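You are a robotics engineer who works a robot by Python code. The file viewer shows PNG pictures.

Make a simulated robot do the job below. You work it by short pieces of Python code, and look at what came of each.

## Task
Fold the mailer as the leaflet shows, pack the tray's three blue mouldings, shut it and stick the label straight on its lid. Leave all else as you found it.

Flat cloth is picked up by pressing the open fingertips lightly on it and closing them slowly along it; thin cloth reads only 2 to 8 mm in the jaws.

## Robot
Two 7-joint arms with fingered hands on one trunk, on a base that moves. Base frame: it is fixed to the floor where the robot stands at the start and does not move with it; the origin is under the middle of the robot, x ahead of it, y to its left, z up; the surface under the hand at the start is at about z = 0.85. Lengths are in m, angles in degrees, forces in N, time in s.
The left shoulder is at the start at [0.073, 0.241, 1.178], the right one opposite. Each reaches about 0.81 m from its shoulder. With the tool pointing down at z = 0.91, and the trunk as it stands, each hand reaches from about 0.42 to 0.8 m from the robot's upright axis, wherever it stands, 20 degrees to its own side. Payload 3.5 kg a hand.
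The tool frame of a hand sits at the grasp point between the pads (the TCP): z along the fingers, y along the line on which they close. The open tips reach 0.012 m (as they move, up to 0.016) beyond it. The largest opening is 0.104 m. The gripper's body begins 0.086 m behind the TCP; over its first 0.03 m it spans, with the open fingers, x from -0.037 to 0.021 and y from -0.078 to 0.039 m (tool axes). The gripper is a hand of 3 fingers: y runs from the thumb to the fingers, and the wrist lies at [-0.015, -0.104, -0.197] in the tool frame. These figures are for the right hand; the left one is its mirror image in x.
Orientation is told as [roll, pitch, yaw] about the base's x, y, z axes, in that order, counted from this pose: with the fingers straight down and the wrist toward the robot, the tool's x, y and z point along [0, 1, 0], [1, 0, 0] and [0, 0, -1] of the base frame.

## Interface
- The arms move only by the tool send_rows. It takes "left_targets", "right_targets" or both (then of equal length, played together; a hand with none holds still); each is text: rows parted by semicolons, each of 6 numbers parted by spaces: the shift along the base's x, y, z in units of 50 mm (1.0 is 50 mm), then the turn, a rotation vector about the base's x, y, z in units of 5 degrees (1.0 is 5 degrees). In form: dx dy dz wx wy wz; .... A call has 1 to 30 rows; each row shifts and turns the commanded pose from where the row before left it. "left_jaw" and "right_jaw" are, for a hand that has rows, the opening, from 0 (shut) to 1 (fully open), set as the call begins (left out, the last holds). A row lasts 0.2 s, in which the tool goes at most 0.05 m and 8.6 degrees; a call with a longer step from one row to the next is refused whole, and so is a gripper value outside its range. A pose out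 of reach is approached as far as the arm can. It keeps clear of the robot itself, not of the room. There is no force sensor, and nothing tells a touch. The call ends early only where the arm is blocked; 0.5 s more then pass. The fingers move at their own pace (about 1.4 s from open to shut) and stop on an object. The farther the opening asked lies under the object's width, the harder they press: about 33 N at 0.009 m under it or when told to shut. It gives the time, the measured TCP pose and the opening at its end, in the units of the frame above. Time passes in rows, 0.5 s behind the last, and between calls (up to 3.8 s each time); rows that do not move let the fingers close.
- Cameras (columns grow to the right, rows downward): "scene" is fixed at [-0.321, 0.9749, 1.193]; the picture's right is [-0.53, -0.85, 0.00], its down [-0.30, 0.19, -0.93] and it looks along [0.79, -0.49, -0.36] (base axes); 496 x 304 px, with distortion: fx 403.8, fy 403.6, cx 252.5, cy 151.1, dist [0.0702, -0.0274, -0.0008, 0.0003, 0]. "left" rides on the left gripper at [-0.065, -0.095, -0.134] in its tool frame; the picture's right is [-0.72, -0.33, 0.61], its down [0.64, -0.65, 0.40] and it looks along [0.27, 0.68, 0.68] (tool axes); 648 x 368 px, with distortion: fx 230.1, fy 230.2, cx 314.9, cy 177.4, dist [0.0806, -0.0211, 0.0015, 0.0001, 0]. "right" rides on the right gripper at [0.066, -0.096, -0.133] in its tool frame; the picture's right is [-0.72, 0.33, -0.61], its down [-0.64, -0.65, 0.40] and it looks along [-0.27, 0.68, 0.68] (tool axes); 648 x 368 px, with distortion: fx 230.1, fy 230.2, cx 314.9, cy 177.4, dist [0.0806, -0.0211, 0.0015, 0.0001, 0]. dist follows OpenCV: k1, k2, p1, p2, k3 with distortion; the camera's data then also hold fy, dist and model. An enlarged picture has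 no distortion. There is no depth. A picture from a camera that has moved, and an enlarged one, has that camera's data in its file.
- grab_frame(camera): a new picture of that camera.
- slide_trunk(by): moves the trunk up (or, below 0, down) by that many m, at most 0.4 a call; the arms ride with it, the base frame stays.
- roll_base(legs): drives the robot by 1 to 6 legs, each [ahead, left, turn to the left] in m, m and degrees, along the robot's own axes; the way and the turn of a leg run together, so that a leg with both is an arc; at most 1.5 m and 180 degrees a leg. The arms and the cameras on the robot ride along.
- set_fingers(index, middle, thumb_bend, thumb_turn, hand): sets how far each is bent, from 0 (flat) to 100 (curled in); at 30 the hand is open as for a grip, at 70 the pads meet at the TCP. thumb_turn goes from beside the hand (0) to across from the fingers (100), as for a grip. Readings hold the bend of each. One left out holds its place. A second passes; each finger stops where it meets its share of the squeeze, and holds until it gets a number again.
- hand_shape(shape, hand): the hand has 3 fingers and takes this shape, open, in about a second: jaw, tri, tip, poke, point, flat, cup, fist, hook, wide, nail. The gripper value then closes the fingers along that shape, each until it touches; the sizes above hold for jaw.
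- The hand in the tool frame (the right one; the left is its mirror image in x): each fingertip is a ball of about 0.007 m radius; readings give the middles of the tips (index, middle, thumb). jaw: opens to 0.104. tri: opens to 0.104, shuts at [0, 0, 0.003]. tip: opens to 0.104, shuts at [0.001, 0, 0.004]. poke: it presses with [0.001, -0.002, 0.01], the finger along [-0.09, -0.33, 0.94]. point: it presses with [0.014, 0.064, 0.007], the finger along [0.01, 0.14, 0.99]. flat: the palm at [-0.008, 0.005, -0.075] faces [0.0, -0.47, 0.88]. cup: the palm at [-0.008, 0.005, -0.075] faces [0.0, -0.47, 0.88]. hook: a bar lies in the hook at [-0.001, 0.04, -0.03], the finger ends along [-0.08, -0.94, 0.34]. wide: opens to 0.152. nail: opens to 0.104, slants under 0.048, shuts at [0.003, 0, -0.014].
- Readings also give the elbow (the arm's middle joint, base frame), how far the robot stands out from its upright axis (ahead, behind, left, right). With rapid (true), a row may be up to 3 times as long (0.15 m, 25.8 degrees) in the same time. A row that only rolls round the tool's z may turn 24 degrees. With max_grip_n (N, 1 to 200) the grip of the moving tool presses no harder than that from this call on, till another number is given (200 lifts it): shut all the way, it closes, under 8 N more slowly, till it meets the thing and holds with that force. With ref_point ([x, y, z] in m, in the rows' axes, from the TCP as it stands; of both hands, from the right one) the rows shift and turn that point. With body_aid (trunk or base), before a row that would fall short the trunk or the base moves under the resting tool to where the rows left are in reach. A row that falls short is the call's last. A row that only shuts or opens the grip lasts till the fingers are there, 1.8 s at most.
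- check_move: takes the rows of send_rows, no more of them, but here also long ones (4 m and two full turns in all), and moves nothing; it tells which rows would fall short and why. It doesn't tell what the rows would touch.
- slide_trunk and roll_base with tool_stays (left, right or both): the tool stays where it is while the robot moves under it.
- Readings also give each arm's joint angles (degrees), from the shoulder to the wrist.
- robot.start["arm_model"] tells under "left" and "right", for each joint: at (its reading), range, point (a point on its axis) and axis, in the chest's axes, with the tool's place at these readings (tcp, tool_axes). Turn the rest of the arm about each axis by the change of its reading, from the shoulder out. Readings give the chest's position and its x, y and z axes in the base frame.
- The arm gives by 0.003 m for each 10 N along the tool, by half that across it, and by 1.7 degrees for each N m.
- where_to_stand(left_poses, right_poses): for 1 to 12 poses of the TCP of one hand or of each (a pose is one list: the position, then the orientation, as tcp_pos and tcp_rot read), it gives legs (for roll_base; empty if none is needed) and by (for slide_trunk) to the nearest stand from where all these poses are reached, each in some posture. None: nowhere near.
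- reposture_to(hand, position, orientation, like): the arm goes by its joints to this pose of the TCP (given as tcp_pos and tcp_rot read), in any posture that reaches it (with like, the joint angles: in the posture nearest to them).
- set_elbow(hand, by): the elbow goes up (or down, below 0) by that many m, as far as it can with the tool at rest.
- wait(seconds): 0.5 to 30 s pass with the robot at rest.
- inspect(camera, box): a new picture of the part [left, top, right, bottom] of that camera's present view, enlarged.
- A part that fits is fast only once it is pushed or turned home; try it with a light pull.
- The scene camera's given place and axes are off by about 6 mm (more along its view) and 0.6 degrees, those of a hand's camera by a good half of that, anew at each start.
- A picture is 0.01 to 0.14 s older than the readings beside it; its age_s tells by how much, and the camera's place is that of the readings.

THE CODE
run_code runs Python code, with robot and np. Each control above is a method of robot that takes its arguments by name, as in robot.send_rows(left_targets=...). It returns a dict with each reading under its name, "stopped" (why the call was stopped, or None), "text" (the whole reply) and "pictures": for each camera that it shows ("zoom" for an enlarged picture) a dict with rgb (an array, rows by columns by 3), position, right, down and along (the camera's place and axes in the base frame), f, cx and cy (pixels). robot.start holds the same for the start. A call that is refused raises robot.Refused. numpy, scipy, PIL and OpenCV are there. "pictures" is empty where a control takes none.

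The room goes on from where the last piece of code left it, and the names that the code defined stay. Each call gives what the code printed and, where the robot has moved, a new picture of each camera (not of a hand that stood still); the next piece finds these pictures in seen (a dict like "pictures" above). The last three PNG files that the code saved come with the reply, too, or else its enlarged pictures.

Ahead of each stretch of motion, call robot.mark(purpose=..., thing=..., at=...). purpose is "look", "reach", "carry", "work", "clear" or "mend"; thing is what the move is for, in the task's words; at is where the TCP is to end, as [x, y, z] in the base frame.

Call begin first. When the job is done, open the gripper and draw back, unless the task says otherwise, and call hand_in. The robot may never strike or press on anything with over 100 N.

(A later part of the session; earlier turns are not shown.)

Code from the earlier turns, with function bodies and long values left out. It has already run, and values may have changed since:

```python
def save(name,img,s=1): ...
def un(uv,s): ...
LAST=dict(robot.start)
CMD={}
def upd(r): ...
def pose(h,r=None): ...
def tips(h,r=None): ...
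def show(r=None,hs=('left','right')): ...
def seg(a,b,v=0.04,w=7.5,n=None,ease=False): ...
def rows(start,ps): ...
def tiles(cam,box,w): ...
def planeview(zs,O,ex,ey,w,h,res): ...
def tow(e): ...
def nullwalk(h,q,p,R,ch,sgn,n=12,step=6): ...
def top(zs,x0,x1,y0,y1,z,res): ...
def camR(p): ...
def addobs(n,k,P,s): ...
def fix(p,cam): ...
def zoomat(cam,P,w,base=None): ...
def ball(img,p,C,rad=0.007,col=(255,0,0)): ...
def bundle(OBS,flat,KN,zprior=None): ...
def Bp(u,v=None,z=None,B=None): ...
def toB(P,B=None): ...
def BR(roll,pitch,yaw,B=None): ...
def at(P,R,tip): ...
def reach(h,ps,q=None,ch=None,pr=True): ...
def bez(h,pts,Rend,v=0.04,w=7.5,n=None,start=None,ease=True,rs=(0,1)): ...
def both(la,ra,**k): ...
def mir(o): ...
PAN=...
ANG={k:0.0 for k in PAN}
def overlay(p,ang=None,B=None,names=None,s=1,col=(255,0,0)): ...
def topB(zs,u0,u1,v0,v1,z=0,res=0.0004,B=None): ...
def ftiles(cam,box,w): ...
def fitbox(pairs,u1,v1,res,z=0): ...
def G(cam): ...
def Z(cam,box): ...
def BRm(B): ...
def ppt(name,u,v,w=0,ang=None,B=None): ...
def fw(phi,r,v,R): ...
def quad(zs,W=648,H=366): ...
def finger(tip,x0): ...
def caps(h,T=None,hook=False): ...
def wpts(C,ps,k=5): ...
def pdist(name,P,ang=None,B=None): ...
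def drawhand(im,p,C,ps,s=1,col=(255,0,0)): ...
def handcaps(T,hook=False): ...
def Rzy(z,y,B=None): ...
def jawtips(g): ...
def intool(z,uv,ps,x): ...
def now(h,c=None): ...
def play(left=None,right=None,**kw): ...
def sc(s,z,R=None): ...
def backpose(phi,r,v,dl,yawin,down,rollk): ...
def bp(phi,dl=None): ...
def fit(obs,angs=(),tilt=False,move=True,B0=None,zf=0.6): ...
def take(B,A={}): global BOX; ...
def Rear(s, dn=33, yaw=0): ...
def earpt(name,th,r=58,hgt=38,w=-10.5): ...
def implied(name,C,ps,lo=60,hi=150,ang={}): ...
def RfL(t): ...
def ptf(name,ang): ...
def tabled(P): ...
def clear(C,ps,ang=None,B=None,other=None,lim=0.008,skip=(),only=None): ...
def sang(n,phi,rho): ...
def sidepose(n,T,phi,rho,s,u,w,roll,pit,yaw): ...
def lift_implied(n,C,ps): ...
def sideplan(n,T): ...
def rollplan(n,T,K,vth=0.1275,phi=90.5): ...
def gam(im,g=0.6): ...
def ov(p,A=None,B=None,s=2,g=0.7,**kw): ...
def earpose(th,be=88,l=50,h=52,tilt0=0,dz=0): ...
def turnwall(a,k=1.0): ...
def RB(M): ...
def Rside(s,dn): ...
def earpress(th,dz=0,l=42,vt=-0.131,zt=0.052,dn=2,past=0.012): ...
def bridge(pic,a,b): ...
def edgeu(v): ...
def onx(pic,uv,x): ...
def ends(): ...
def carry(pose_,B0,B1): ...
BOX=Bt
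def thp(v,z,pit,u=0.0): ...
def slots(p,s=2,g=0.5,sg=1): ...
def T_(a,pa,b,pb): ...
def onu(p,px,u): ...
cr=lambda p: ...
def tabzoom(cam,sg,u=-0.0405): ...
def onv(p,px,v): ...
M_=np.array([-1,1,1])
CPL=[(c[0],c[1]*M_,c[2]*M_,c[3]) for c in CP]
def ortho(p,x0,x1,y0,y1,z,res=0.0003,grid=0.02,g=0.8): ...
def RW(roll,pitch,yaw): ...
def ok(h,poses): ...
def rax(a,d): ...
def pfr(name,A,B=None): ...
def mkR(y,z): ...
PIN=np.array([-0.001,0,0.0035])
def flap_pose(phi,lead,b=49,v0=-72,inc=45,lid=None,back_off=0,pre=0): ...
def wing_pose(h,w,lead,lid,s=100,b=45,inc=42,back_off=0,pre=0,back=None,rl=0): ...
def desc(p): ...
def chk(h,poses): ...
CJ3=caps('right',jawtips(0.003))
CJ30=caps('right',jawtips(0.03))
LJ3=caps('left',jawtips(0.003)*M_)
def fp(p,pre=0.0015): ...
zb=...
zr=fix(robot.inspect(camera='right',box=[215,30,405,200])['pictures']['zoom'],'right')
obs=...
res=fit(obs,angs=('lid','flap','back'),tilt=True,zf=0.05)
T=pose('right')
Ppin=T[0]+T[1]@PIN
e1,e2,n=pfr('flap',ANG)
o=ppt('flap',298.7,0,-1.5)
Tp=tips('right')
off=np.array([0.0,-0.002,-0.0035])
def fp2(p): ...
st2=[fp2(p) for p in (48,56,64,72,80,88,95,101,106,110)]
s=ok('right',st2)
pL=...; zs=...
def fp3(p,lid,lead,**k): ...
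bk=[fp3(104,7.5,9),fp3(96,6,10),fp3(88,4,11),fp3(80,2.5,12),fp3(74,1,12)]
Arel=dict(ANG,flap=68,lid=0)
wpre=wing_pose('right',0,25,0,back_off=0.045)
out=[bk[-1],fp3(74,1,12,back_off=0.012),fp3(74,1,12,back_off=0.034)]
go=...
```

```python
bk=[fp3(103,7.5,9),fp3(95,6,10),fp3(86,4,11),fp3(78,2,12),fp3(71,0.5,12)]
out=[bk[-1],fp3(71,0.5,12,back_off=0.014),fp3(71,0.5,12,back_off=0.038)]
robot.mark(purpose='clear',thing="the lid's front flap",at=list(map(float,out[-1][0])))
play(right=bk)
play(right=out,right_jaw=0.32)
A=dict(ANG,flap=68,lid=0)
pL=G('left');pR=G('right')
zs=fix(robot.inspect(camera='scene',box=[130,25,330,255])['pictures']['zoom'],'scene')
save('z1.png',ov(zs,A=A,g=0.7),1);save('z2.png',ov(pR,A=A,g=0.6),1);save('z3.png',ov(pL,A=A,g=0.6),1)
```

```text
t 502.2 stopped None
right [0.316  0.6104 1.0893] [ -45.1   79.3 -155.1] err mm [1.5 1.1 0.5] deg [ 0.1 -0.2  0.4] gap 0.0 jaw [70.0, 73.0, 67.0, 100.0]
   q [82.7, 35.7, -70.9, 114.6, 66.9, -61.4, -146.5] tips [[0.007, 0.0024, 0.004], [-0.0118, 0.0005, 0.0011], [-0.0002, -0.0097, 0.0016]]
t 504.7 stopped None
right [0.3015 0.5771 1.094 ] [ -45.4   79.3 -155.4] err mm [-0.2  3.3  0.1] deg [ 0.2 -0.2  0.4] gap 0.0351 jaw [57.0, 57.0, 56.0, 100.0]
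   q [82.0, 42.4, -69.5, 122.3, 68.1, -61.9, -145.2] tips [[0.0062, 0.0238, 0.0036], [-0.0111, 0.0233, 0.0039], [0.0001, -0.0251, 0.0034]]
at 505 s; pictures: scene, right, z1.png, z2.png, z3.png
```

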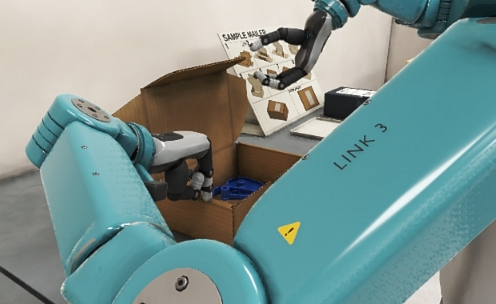

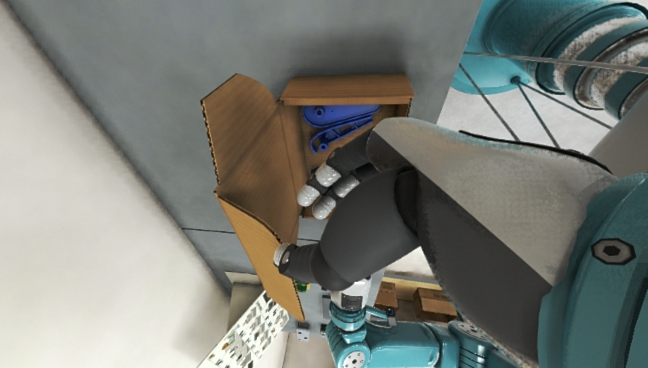

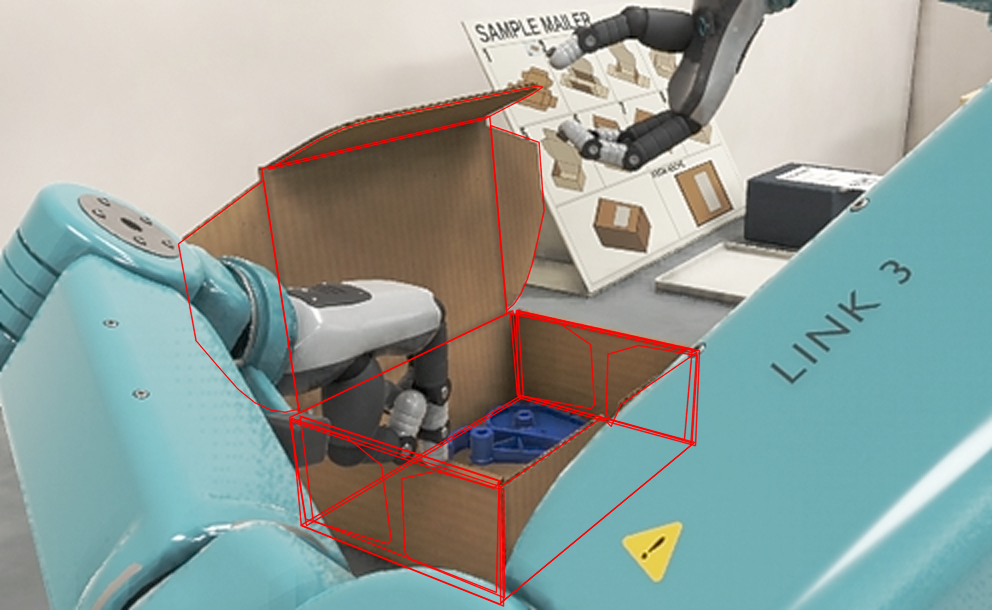

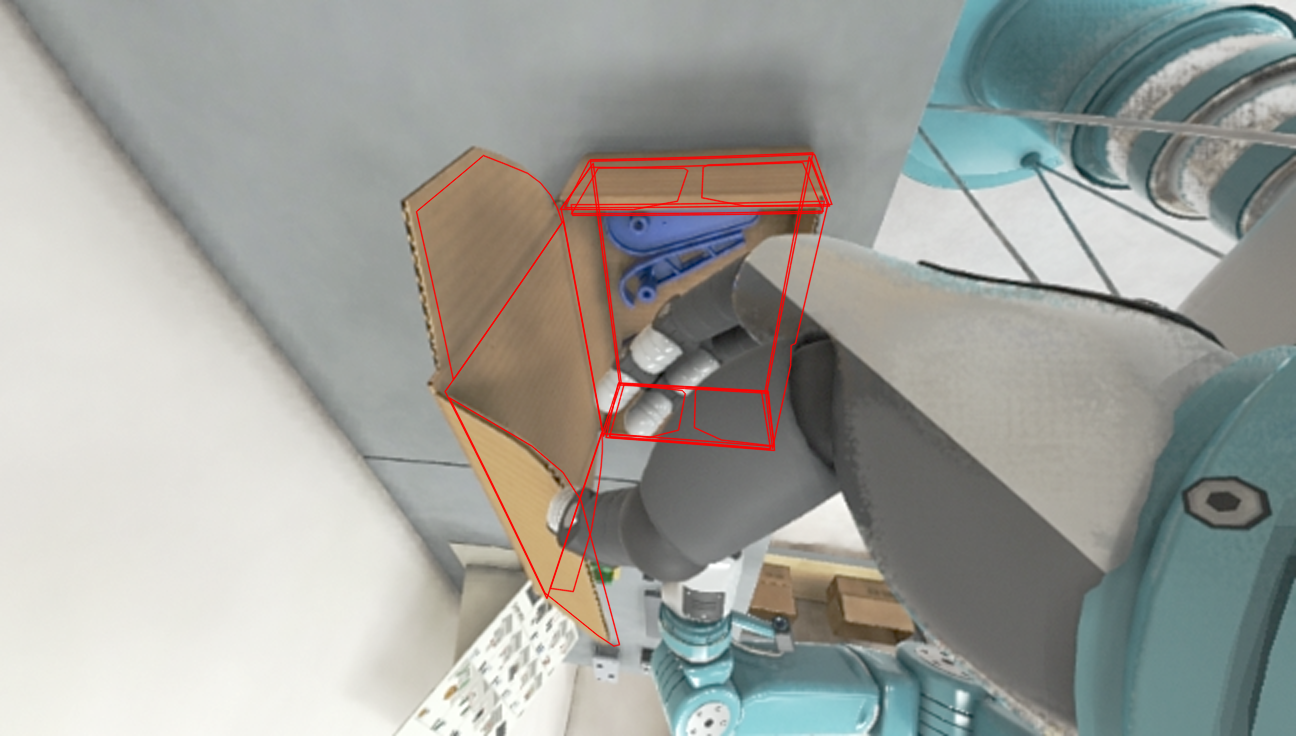

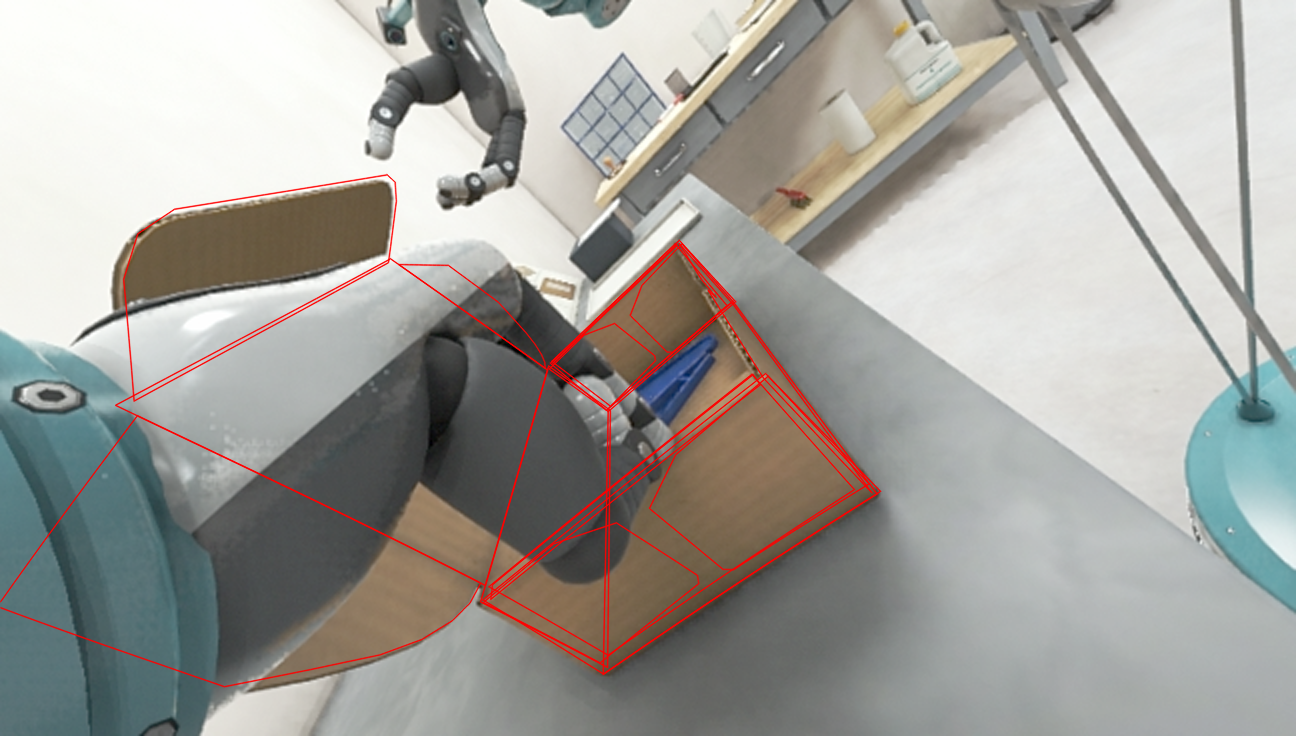

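```python
ANG.update(flap=68,lid=-0.5,wingR=-1)
L0=ANG['lid']
wR=wing_pose('right',0,25,L0,back_off=0.05); wL=wing_pose('left',0,25,L0,back_off=0.055)
c=CMD['right']
goR=bez('right',[c[0]-0.035*c[1][:,2],Bp(0.035,-0.20,0.25),wR[0]-0.02*wR[1][:,2],wR[0]],wR[1],n=14)
c=CMD['left']
goL=bez('left',[c[0]+[0,0,0.05],Bp(-0.01,0.17,0.17),Bp(0.05,0.205,0.215),wL[0]],wL[1],n=14,rs=(0.08,1))
for p,q in zip(goR,goL): print(desc(p),clear(CJ30,p,ANG,BOX,lim=0.012),'|',desc(q),clear(CPL,q,ANG,BOX,lim=0.012))
print(ok('right',goR),ok('left',goL))
LJO=caps('left',jawtips(0.104)*M_)
print(clear(LJO,wL,ANG,BOX,lim=0.025))
for h,C3 in (('right',CJ3),('left',LJ3)):
    seq=[(0,25,L0),(30,20,L0),(60,13,L0),(92,5,L0),(92,4,20),(92,3,40),(92,3,52)]
    for w,ld,l in seq:
        p=wing_pose(h,w,ld,l); A=dict(ANG,lid=l,wingL=w,wingR=w)
        print(h,w,l,desc(p),{k:v for k,v in clear(C3,p,A,BOX,lim=0.012).items() if not (k.endswith('wingL') or k.endswith('wingR')) or v<-1})
```

```text
[  15. -109.  242.] wrist [ -96. -248.  375.] {} | [-30. 118.  88.] wrist [-31. 295. 223.] {'index3-outL': 10.7, 'index3-brL': 6.8, 'index3-inL': 8.1}
[  13. -116.  243.] wrist [ -90. -256.  382.] {} | [-29. 120.  99.] wrist [-29. 298. 233.] {}
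[  12. -126.  243.] wrist [ -80. -267.  389.] {} | [-26. 125. 112.] wrist [-24. 304. 244.] {}
[  14. -138.  244.] wrist [ -66. -281.  395.] {} | [-22. 132. 125.] wrist [-17. 312. 256.] {}
[  19. -152.  243.] wrist [ -47. -296.  399.] {} | [-16. 141. 140.] wrist [ -6. 323. 269.] {}
[  27. -165.  241.] wrist [ -24. -312.  401.] {} | [ -7. 152. 154.] wrist [  7. 334. 282.] {}
[  36. -176.  238.] wrist [   1. -327.  399.] {} | [  4. 164. 168.] wrist [ 22. 346. 295.] {}
[  45. -185.  234.] wrist [  26. -340.  393.] {} | [ 17. 174. 181.] wrist [ 40. 356. 307.] {}
[  54. -191.  229.] wrist [  50. -350.  385.] {} | [ 30. 183. 192.] wrist [ 57. 365. 318.] {}
[  62. -194.  224.] wrist [  71. -357.  375.] {} | [ 43. 190. 200.] wrist [ 74. 371. 327.] {}
[  69. -195.  218.] wrist [  89. -362.  364.] {} | [ 54. 194. 206.] wrist [ 90. 373. 333.] {}
[  73. -193.  214.] wrist [ 103. -364.  353.] {} | [ 64. 195. 210.] wrist [102. 373. 337.] {}
[  75. -191.  210.] wrist [ 114. -365.  343.] {} | [ 71. 194. 211.] wrist [112. 372. 339.] {}
[  77. -189.  207.] wrist [ 120. -366.  336.] {} | [ 75. 193. 211.] wrist [119. 369. 339.] {}
every row is in reach every row is in reach
{}
right 0 -0.5 [  89. -155.  173.] wrist [ 133. -332.  301.] {'middle3-wingR': -2.9, 'thumb2-wingR': -4.6, 'thumb3-wingR': -2.7}
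right 30 -0.5 [  66. -149.  175.] wrist [  32. -322.  310.] {'middle3-wingR': -2.0, 'thumb2-wingR': -3.4, 'thumb3-wingR': -1.2}
right 60 -0.5 [  49. -131.  176.] wrist [ -49. -273.  317.] {'thumb2-wingR': -1.3}
right 92 -0.5 [  43. -106.  177.] wrist [-103. -191.  322.] {}
right 92 20 [   8. -106.  156.] wrist [-178. -194.  241.] {}
right 92 40 [ -16. -106.  126.] wrist [-219. -196.  143.] {}
right 92 52 [ -25. -106.  104.] wrist [-227. -196.   79.] {'index1-front': 11.2, 'thumb1-outR': 9.7, 'thumb1-brR': 9.2, 'thumb1-inR': 11.6, 'cam-table': 11.3}
left 0 -0.5 [ 89. 155. 173.] wrist [133. 332. 301.] {'middle3-wingL': -2.9, 'thumb2-wingL': -4.6, 'thumb3-wingL': -2.7}
left 30 -0.5 [ 66. 149. 175.] wrist [ 32. 322. 310.] {'middle3-wingL': -2.0, 'thumb2-wingL': -3.4, 'thumb3-wingL': -1.2}
left 60 -0.5 [ 49. 131. 176.] wrist [-49. 273. 317.] {'thumb2-wingL': -1.3}
left 92 -0.5 [ 43. 106. 177.] wrist [-103.  191.  322.] {}
left 92 20 [  8. 106. 156.] wrist [-178.  194.  241.] {}
left 92 40 [-16. 106. 126.] wrist [-219.  196.  143.] {}
left 92 52 [-25. 106. 104.] wrist [-227.  196.   79.] {'index1-front': 11.2, 'thumb1-outL': 9.7, 'thumb1-brL': 9.2, 'thumb1-inL': 11.6}
at 505 s; pictures: scene
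```

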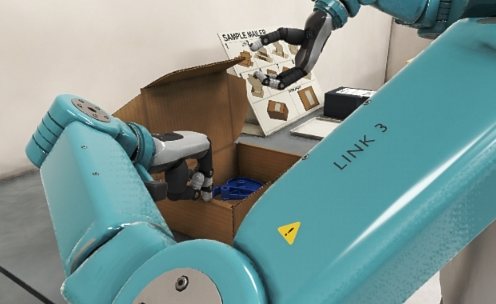

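```python
robot.mark(purpose='reach',thing="the lid's two wings",at=list(map(float,wing_pose('right',0,25,L0)[0])))
play(left=goL,right=goR)
r=robot.hand_shape(shape='jaw',hand='left');upd(r);show(r,('left',))
pL=G('left');pR=G('right');pS=G('scene')
save('z1.png',ov(pS,g=0.7),1);save('z2.png',ov(pR,g=0.6),1);save('z3.png',ov(pL,g=0.6),1)
```

```text
t 507.9 stopped None
left [0.2296 0.8686 1.061 ] [  45.9   -4.  -130.1] err mm [-0.1  1.7 -2.8] deg [ 0.4 -0.3  0.2] gap 0.0 poke [71.0, 93.0, 100.0, 100.0]
   q [78.2, 37.2, -41.8, 46.9, 115.5, -115.1, -144.5] tips [[-0.0021, 0.0003, 0.0022], [0.0089, -0.0033, -0.0474], [-0.0064, -0.0026, -0.041]]
right [0.3917 0.5216 1.0618] [-46.5  -4.1 179.3] err mm [1.8 1.2 1.5] deg [ 0.6 -0.4 -0.3] gap 0.0351 jaw [57.0, 57.0, 56.0, 100.0]
   q [87.0, 21.6, -62.4, 41.1, 126.3, -103.0, -145.0] tips [[0.0062, 0.0238, 0.0036], [-0.0111, 0.0233, 0.0039], [0.0001, -0.0251, 0.0034]]
t 508.8 stopped None
left [0.2298 0.8686 1.0609] [  45.9   -4.  -129.9] err mm [ 0.1  1.7 -2.9] deg [ 0.4 -0.3  0.4] gap 0.0966 jaw [33.0, 32.0, 34.0, 98.0]
   q [78.1, 37.2, -41.8, 47.0, 115.5, -115.0, -144.4] tips [[-0.0049, 0.0535, 0.0049], [0.0109, 0.0563, 0.0038], [0.0002, -0.0568, 0.0023]]
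at 509 s; pictures: scene, right, left, z1.png, z2.png, z3.png
```

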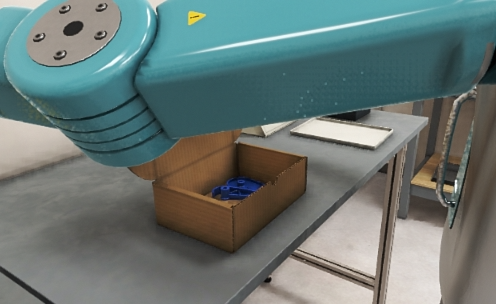

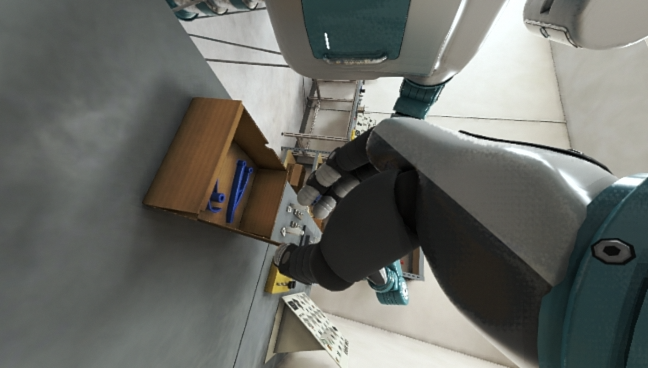

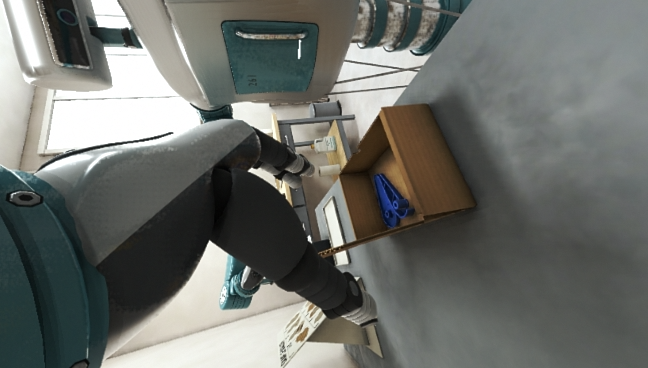

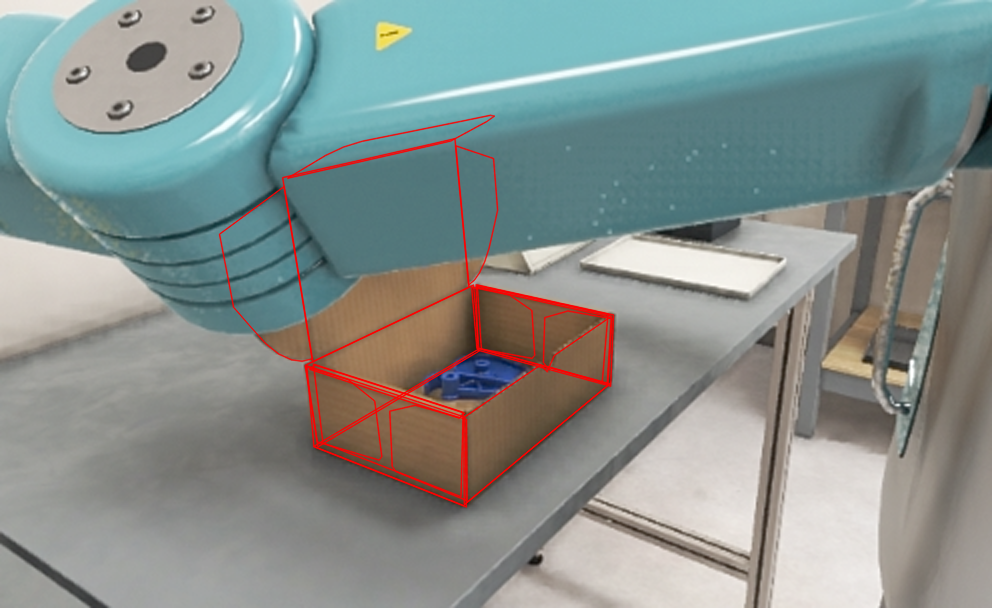

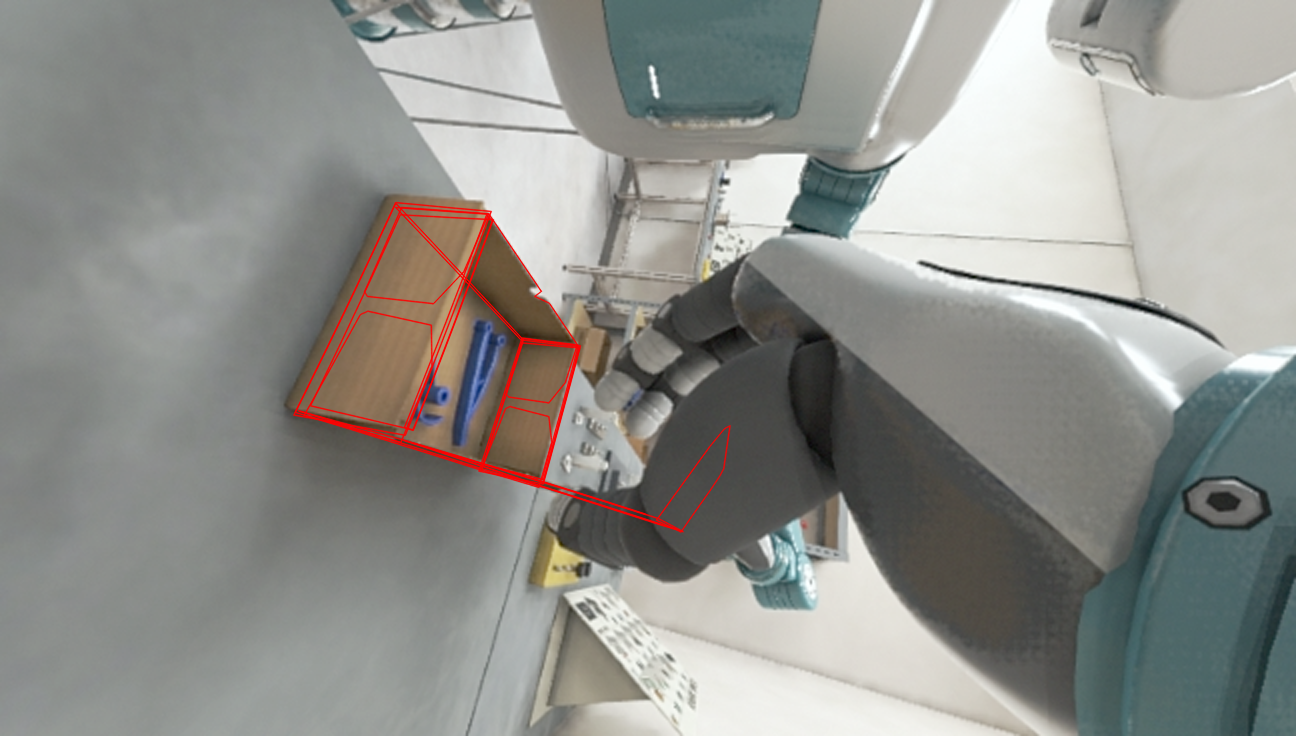

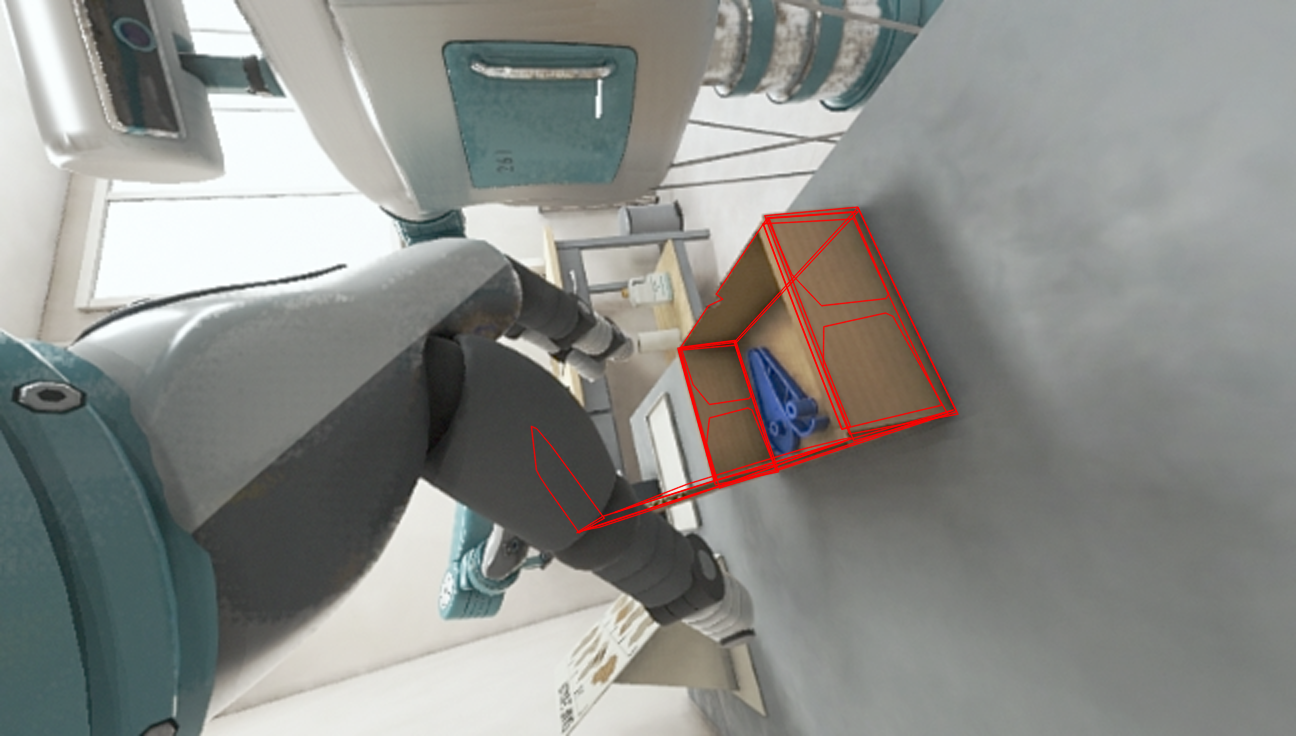

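```python
zr=fix(robot.inspect(camera='right',box=[130,85,310,260])['pictures']['zoom'],'right')
zl=fix(robot.inspect(camera='left',box=[310,90,490,265])['pictures']['zoom'],'left')
zs=fix(robot.inspect(camera='scene',box=[120,130,320,260])['pictures']['zoom'],'scene')
save('z1.png',gam(zs['rgb'],0.6),2);save('z2.png',gam(zr['rgb'],0.55),2);save('z3.png',gam(zl['rgb'],0.55),2)
print(PAN['outL'],PAN['base'])
```

```text
('base', (0, 118.5), (1, 0), [(-78, 118.5), (-78, 192), (78, 192), (78, 118.5)]) (None, None, None, [(-76.5, -118.5), (76.5, -118.5), (76.5, 118.5), (-76.5, 118.5)])
at 512 s; pictures: z1.png, z2.png, z3.png
```

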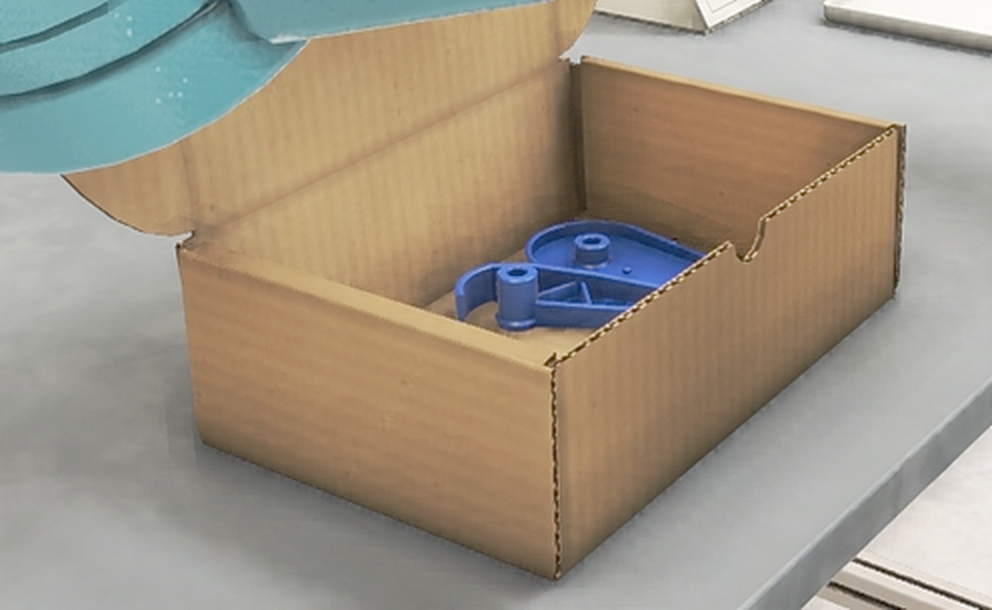

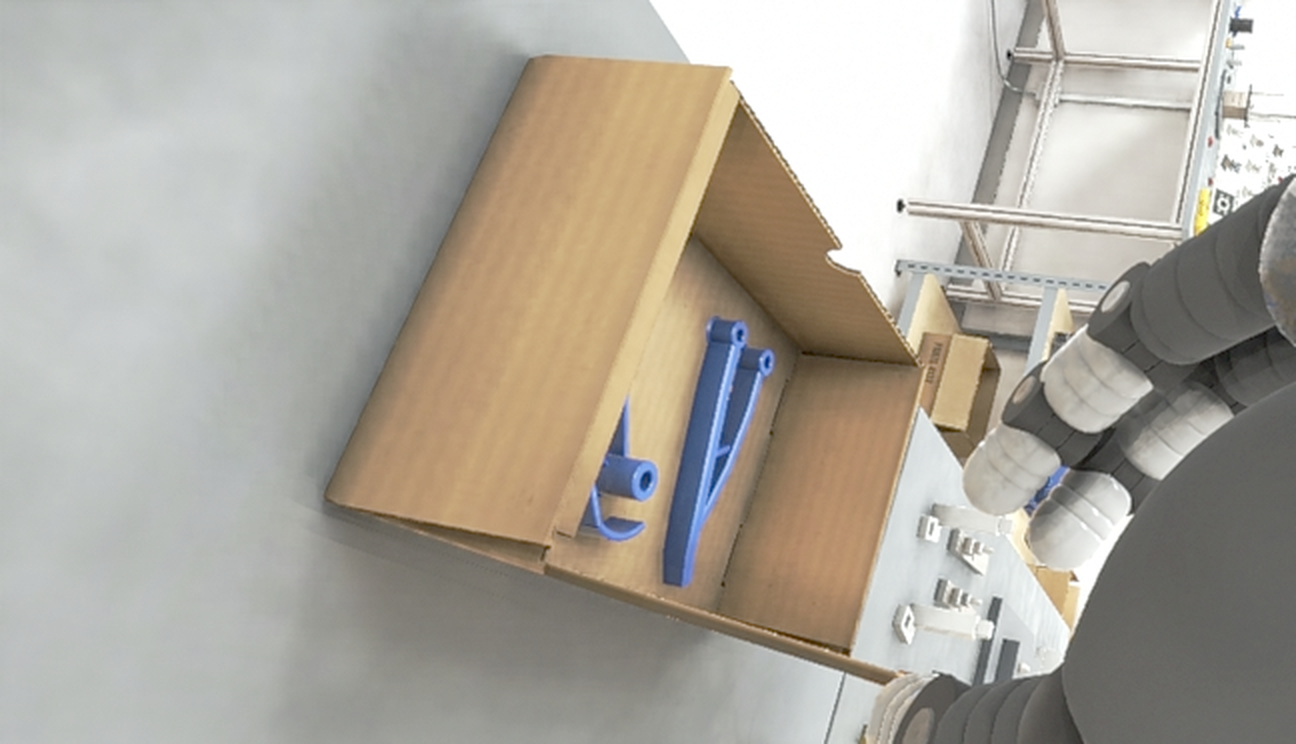

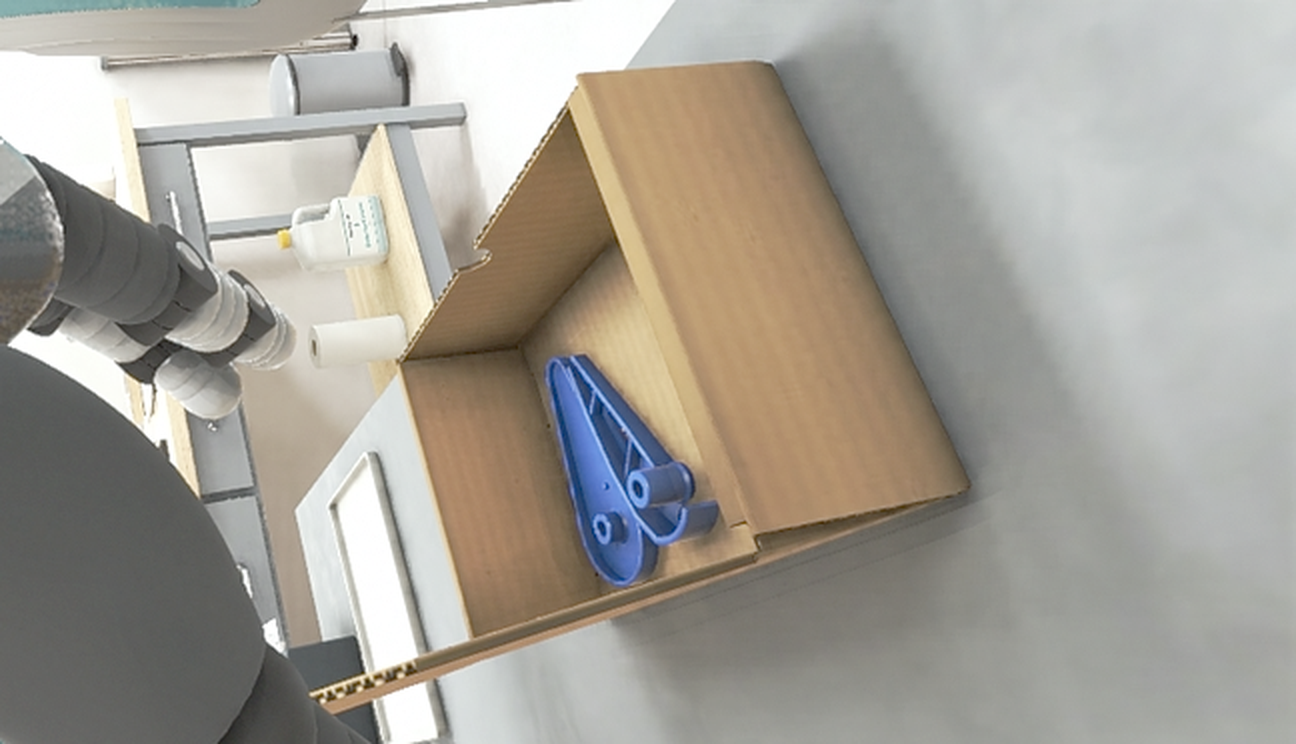

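```python
def cb(u,v): return ('base',(u,v,-2))
obs=[(zr,un((325,496),2),*cb(78,-121)),(zr,un((530,57),2),*cb(-78,-121)),(zr,un((731,68),2),'outR',(-78,-192,-3)),(zr,un((550,543),2),'outR',(78,-192,-3)),(zr,un((918,362),2),'front',(-148.5,112,0)),
     (zl,un((970,487),2),*cb(78,121)),(zl,un((773,63),2),*cb(-78,121)),(zl,un((577,75),2),'outL',(-78,192,-3)),(zl,un((757,535),2),'outL',(78,192,-3)),(zl,un((401,360),2),'front',(-148.5,-112,0)),(zl,un((414,667),2),'wingL',(216,170.7,-1.5)),
     (zs,un((203,443),2),*cb(78,121)),(zs,un((556,578),2),*cb(-78,121)),(zs,un((551,367),2),'outL',(-78,192,-3)),(zs,un((177,247),2),'outL',(78,192,-3)),(zs,un((903,125),2),'outR',(-78,-192,-3))]
res=fit(obs,angs=('lid',))
print(toB(res[0]['C']))
for grp,nm in ((obs[:5],'R'),(obs[5:11],'L'),(obs[11:],'S')):
    r_=fit(grp);print(nm,np.round(toB(r_[0]['C'])*1000,1))
```

```text
res [ 3.3  1.4  0.8  2.4  4.2  1.7  1.2  0.8  0.7  1.1 54.1  1.9  0.9  1.4  2.6  3.1]
C [0.2428 0.6561 0.8525] th 24.6 pi -0.0 ro 0.0 {'lid': -10.5}
[-0.0005 -0.0046 -0.0005]
res [0.6 1.1 0.8 0.2 1.4]
C [0.2374 0.659  0.8481] th 24.9 pi -0.0 ro -0.0 {}
R [-4.2  0.4 -4.9]
res [ 1.7  1.1  0.8  1.2  0.7 51.7]
C [0.2432 0.6562 0.8532] th 24.8 pi -0.0 ro 0.0 {}
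L [-0.1 -4.6  0.2]
res [2.3 0.7 0.6 1.7 0.7]
C [0.2461 0.6563 0.8509] th 25.0 pi 0.0 ro 0.0 {}
S [ 2.6 -5.7 -2.1]
at 512 s; pictures: none, as the robot has not moved
```

```python
obs2=obs[:10]+obs[11:]
res=fit(obs2)
take(*res); BOX['C'][2]=0.853; BOX.pop('pi',None); BOX.pop('ro',None)
print(np.round(toB(onv(zl,un((414,667),2),0.1707) if False else Bp(0,0,0))))
save('z2.png',ov(zr,g=0.55),1);save('z3.png',ov(zl,g=0.55),1)
OFF={'right':np.array([-0.0015,-0.001,-0.002]),'left':np.array([0.0,-0.0012,0.0025])}
def wp(h,*a,**k):
    q=wing_pose(h,*a,**k); return (q[0]+OFF[h],q[1])
for h in ('right','left'):
    seq=[wp(h,0,25,L0)]+[wp(h,w,25-20*w/95,L0) for w in (20,40,60,80,96)]+[wp(h,93,4,l) for l in (20,40,52)]
    print(h,chk(h,seq)[:250])
```

```text
res [3.4 1.3 0.7 2.5 3.9 1.8 1.4 0.9 0.4 1.1 1.6 1.2 1.6 2.6 2.9]
C [0.2427 0.6561 0.8523] th 24.7 pi 0.0 ro 0.0 {}
[0. 0. 0.]
right every row is in reach
right fingertips at the last pose, as now bent (base frame): [[0.259, 0.575, 0.954], [0.258, 0.573, 0.971], [0.274, 0.528, 0.956]]
left every row is in reach
left fingertips at the last pose, as now bent (base frame): [[0.208, 0.692, 0.958], [0.207, 0.693, 0.975], [0.146, 0.793, 0.953]]
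at 514 s; pictures: scene, z2.png, z3.png
```

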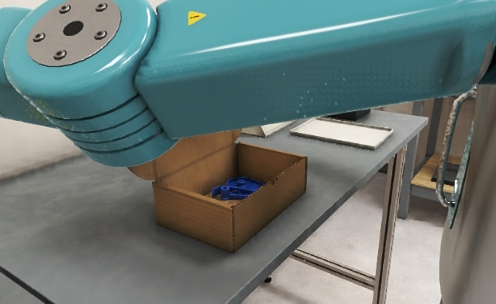

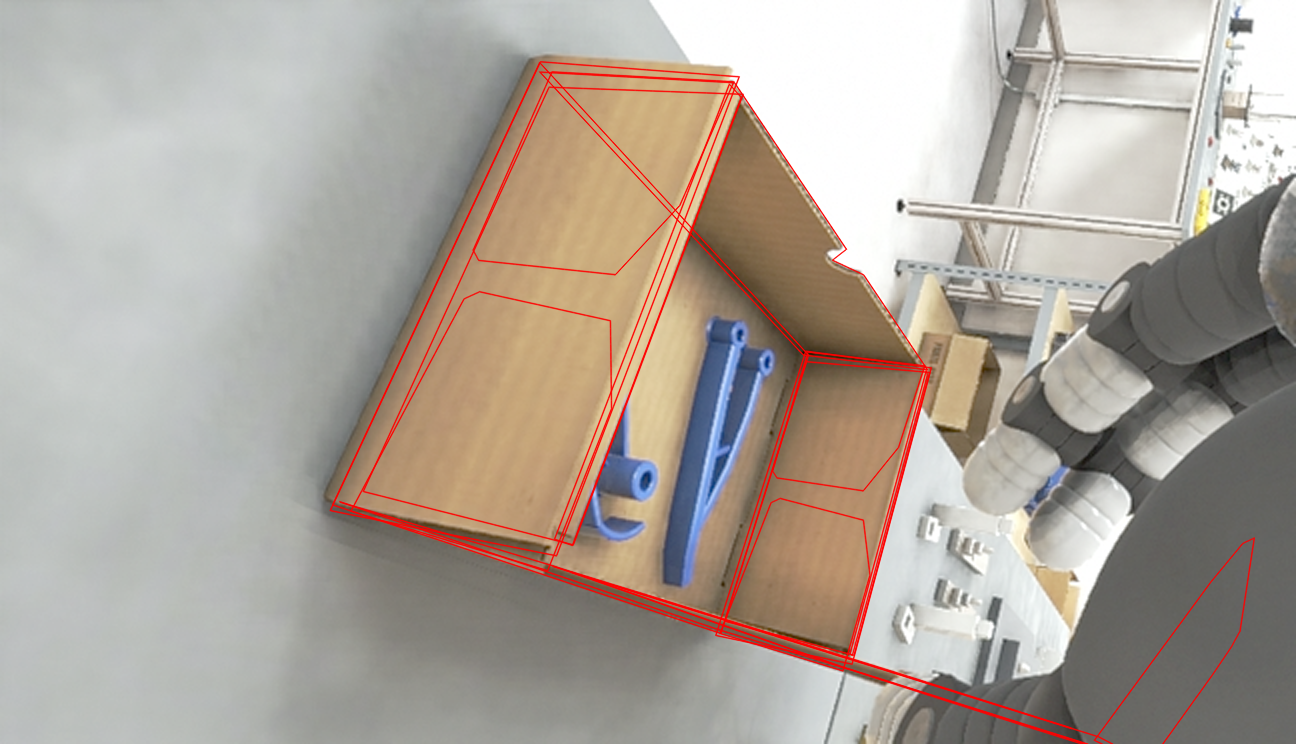

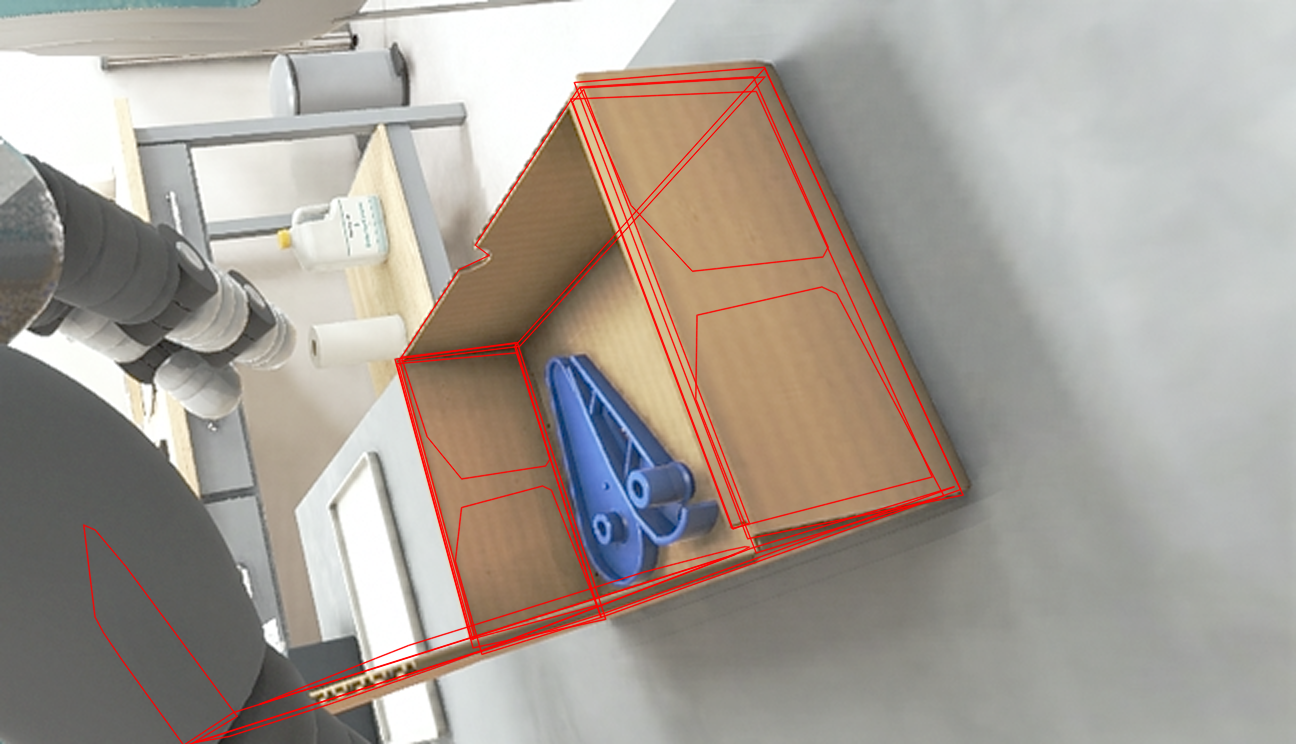

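```python
ANG.update(lid=-1.2,wingL=-1,wingR=-1);L0=ANG['lid']
gR=wp('right',-1,25,L0);gL=wp('left',-1,25,L0)
robot.mark(purpose='reach',thing="the lid's two wings",at=list(map(float,gR[0])))
play(left=seg(CMD['left'],gL,n=5),right=seg(CMD['right'],gR,n=5),left_jaw=0.32,right_jaw=0.32)
for h,nm,sg in (('right','wingR',-1),('left','wingL',1)):
    e1,e2,n=pfr(nm,ANG);o=ppt(nm,149.5,sg*107.5,-1.5)
    print(h,np.round([[(t-o)@e1,sg*(t-o)@e2,(t-o)@n] for t in tips(h)],4).tolist())
pL=G('left');pR=G('right')
save('z2.png',ov(pR,g=0.6),1);save('z3.png',ov(pL,g=0.6),1)
```

```text
t 516.4 stopped None
left [0.2609 0.8361 1.0262] [  45.7   -4.4 -131. ] err mm [ 0.1  1.7 -1.7] deg [ 0.6 -0.5  0.2] gap 0.0337 jaw [58.0, 57.0, 57.0, 100.0]
   q [77.8, 30.2, -43.5, 40.5, 111.7, -112.2, -148.6] tips [[-0.006, 0.0228, 0.0038], [0.0108, 0.025, 0.0047], [0.0003, -0.0257, 0.003]]
right [0.3891 0.5521 1.0251] [ -46.1   -4.5 -179.4] err mm [-0.2 -0.   1.7] deg [ 0.4 -0.6 -0. ] gap 0.0351 jaw [57.0, 57.0, 56.0, 100.0]
   q [86.7, 12.5, -63.5, 27.0, 123.0, -104.3, -152.9] tips [[0.0062, 0.0238, 0.0036], [-0.0111, 0.0233, 0.0039], [0.0001, -0.0251, 0.0034]]
right [[0.0938, 0.0394, 0.0254], [0.1065, 0.0289, 0.0202], [0.099, 0.0565, -0.0205]]
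left [[0.0951, 0.0398, 0.0223], [0.1069, 0.028, 0.0193], [0.1009, 0.0571, -0.0231]]
at 516 s; pictures: scene, right, left, z2.png, z3.png
```

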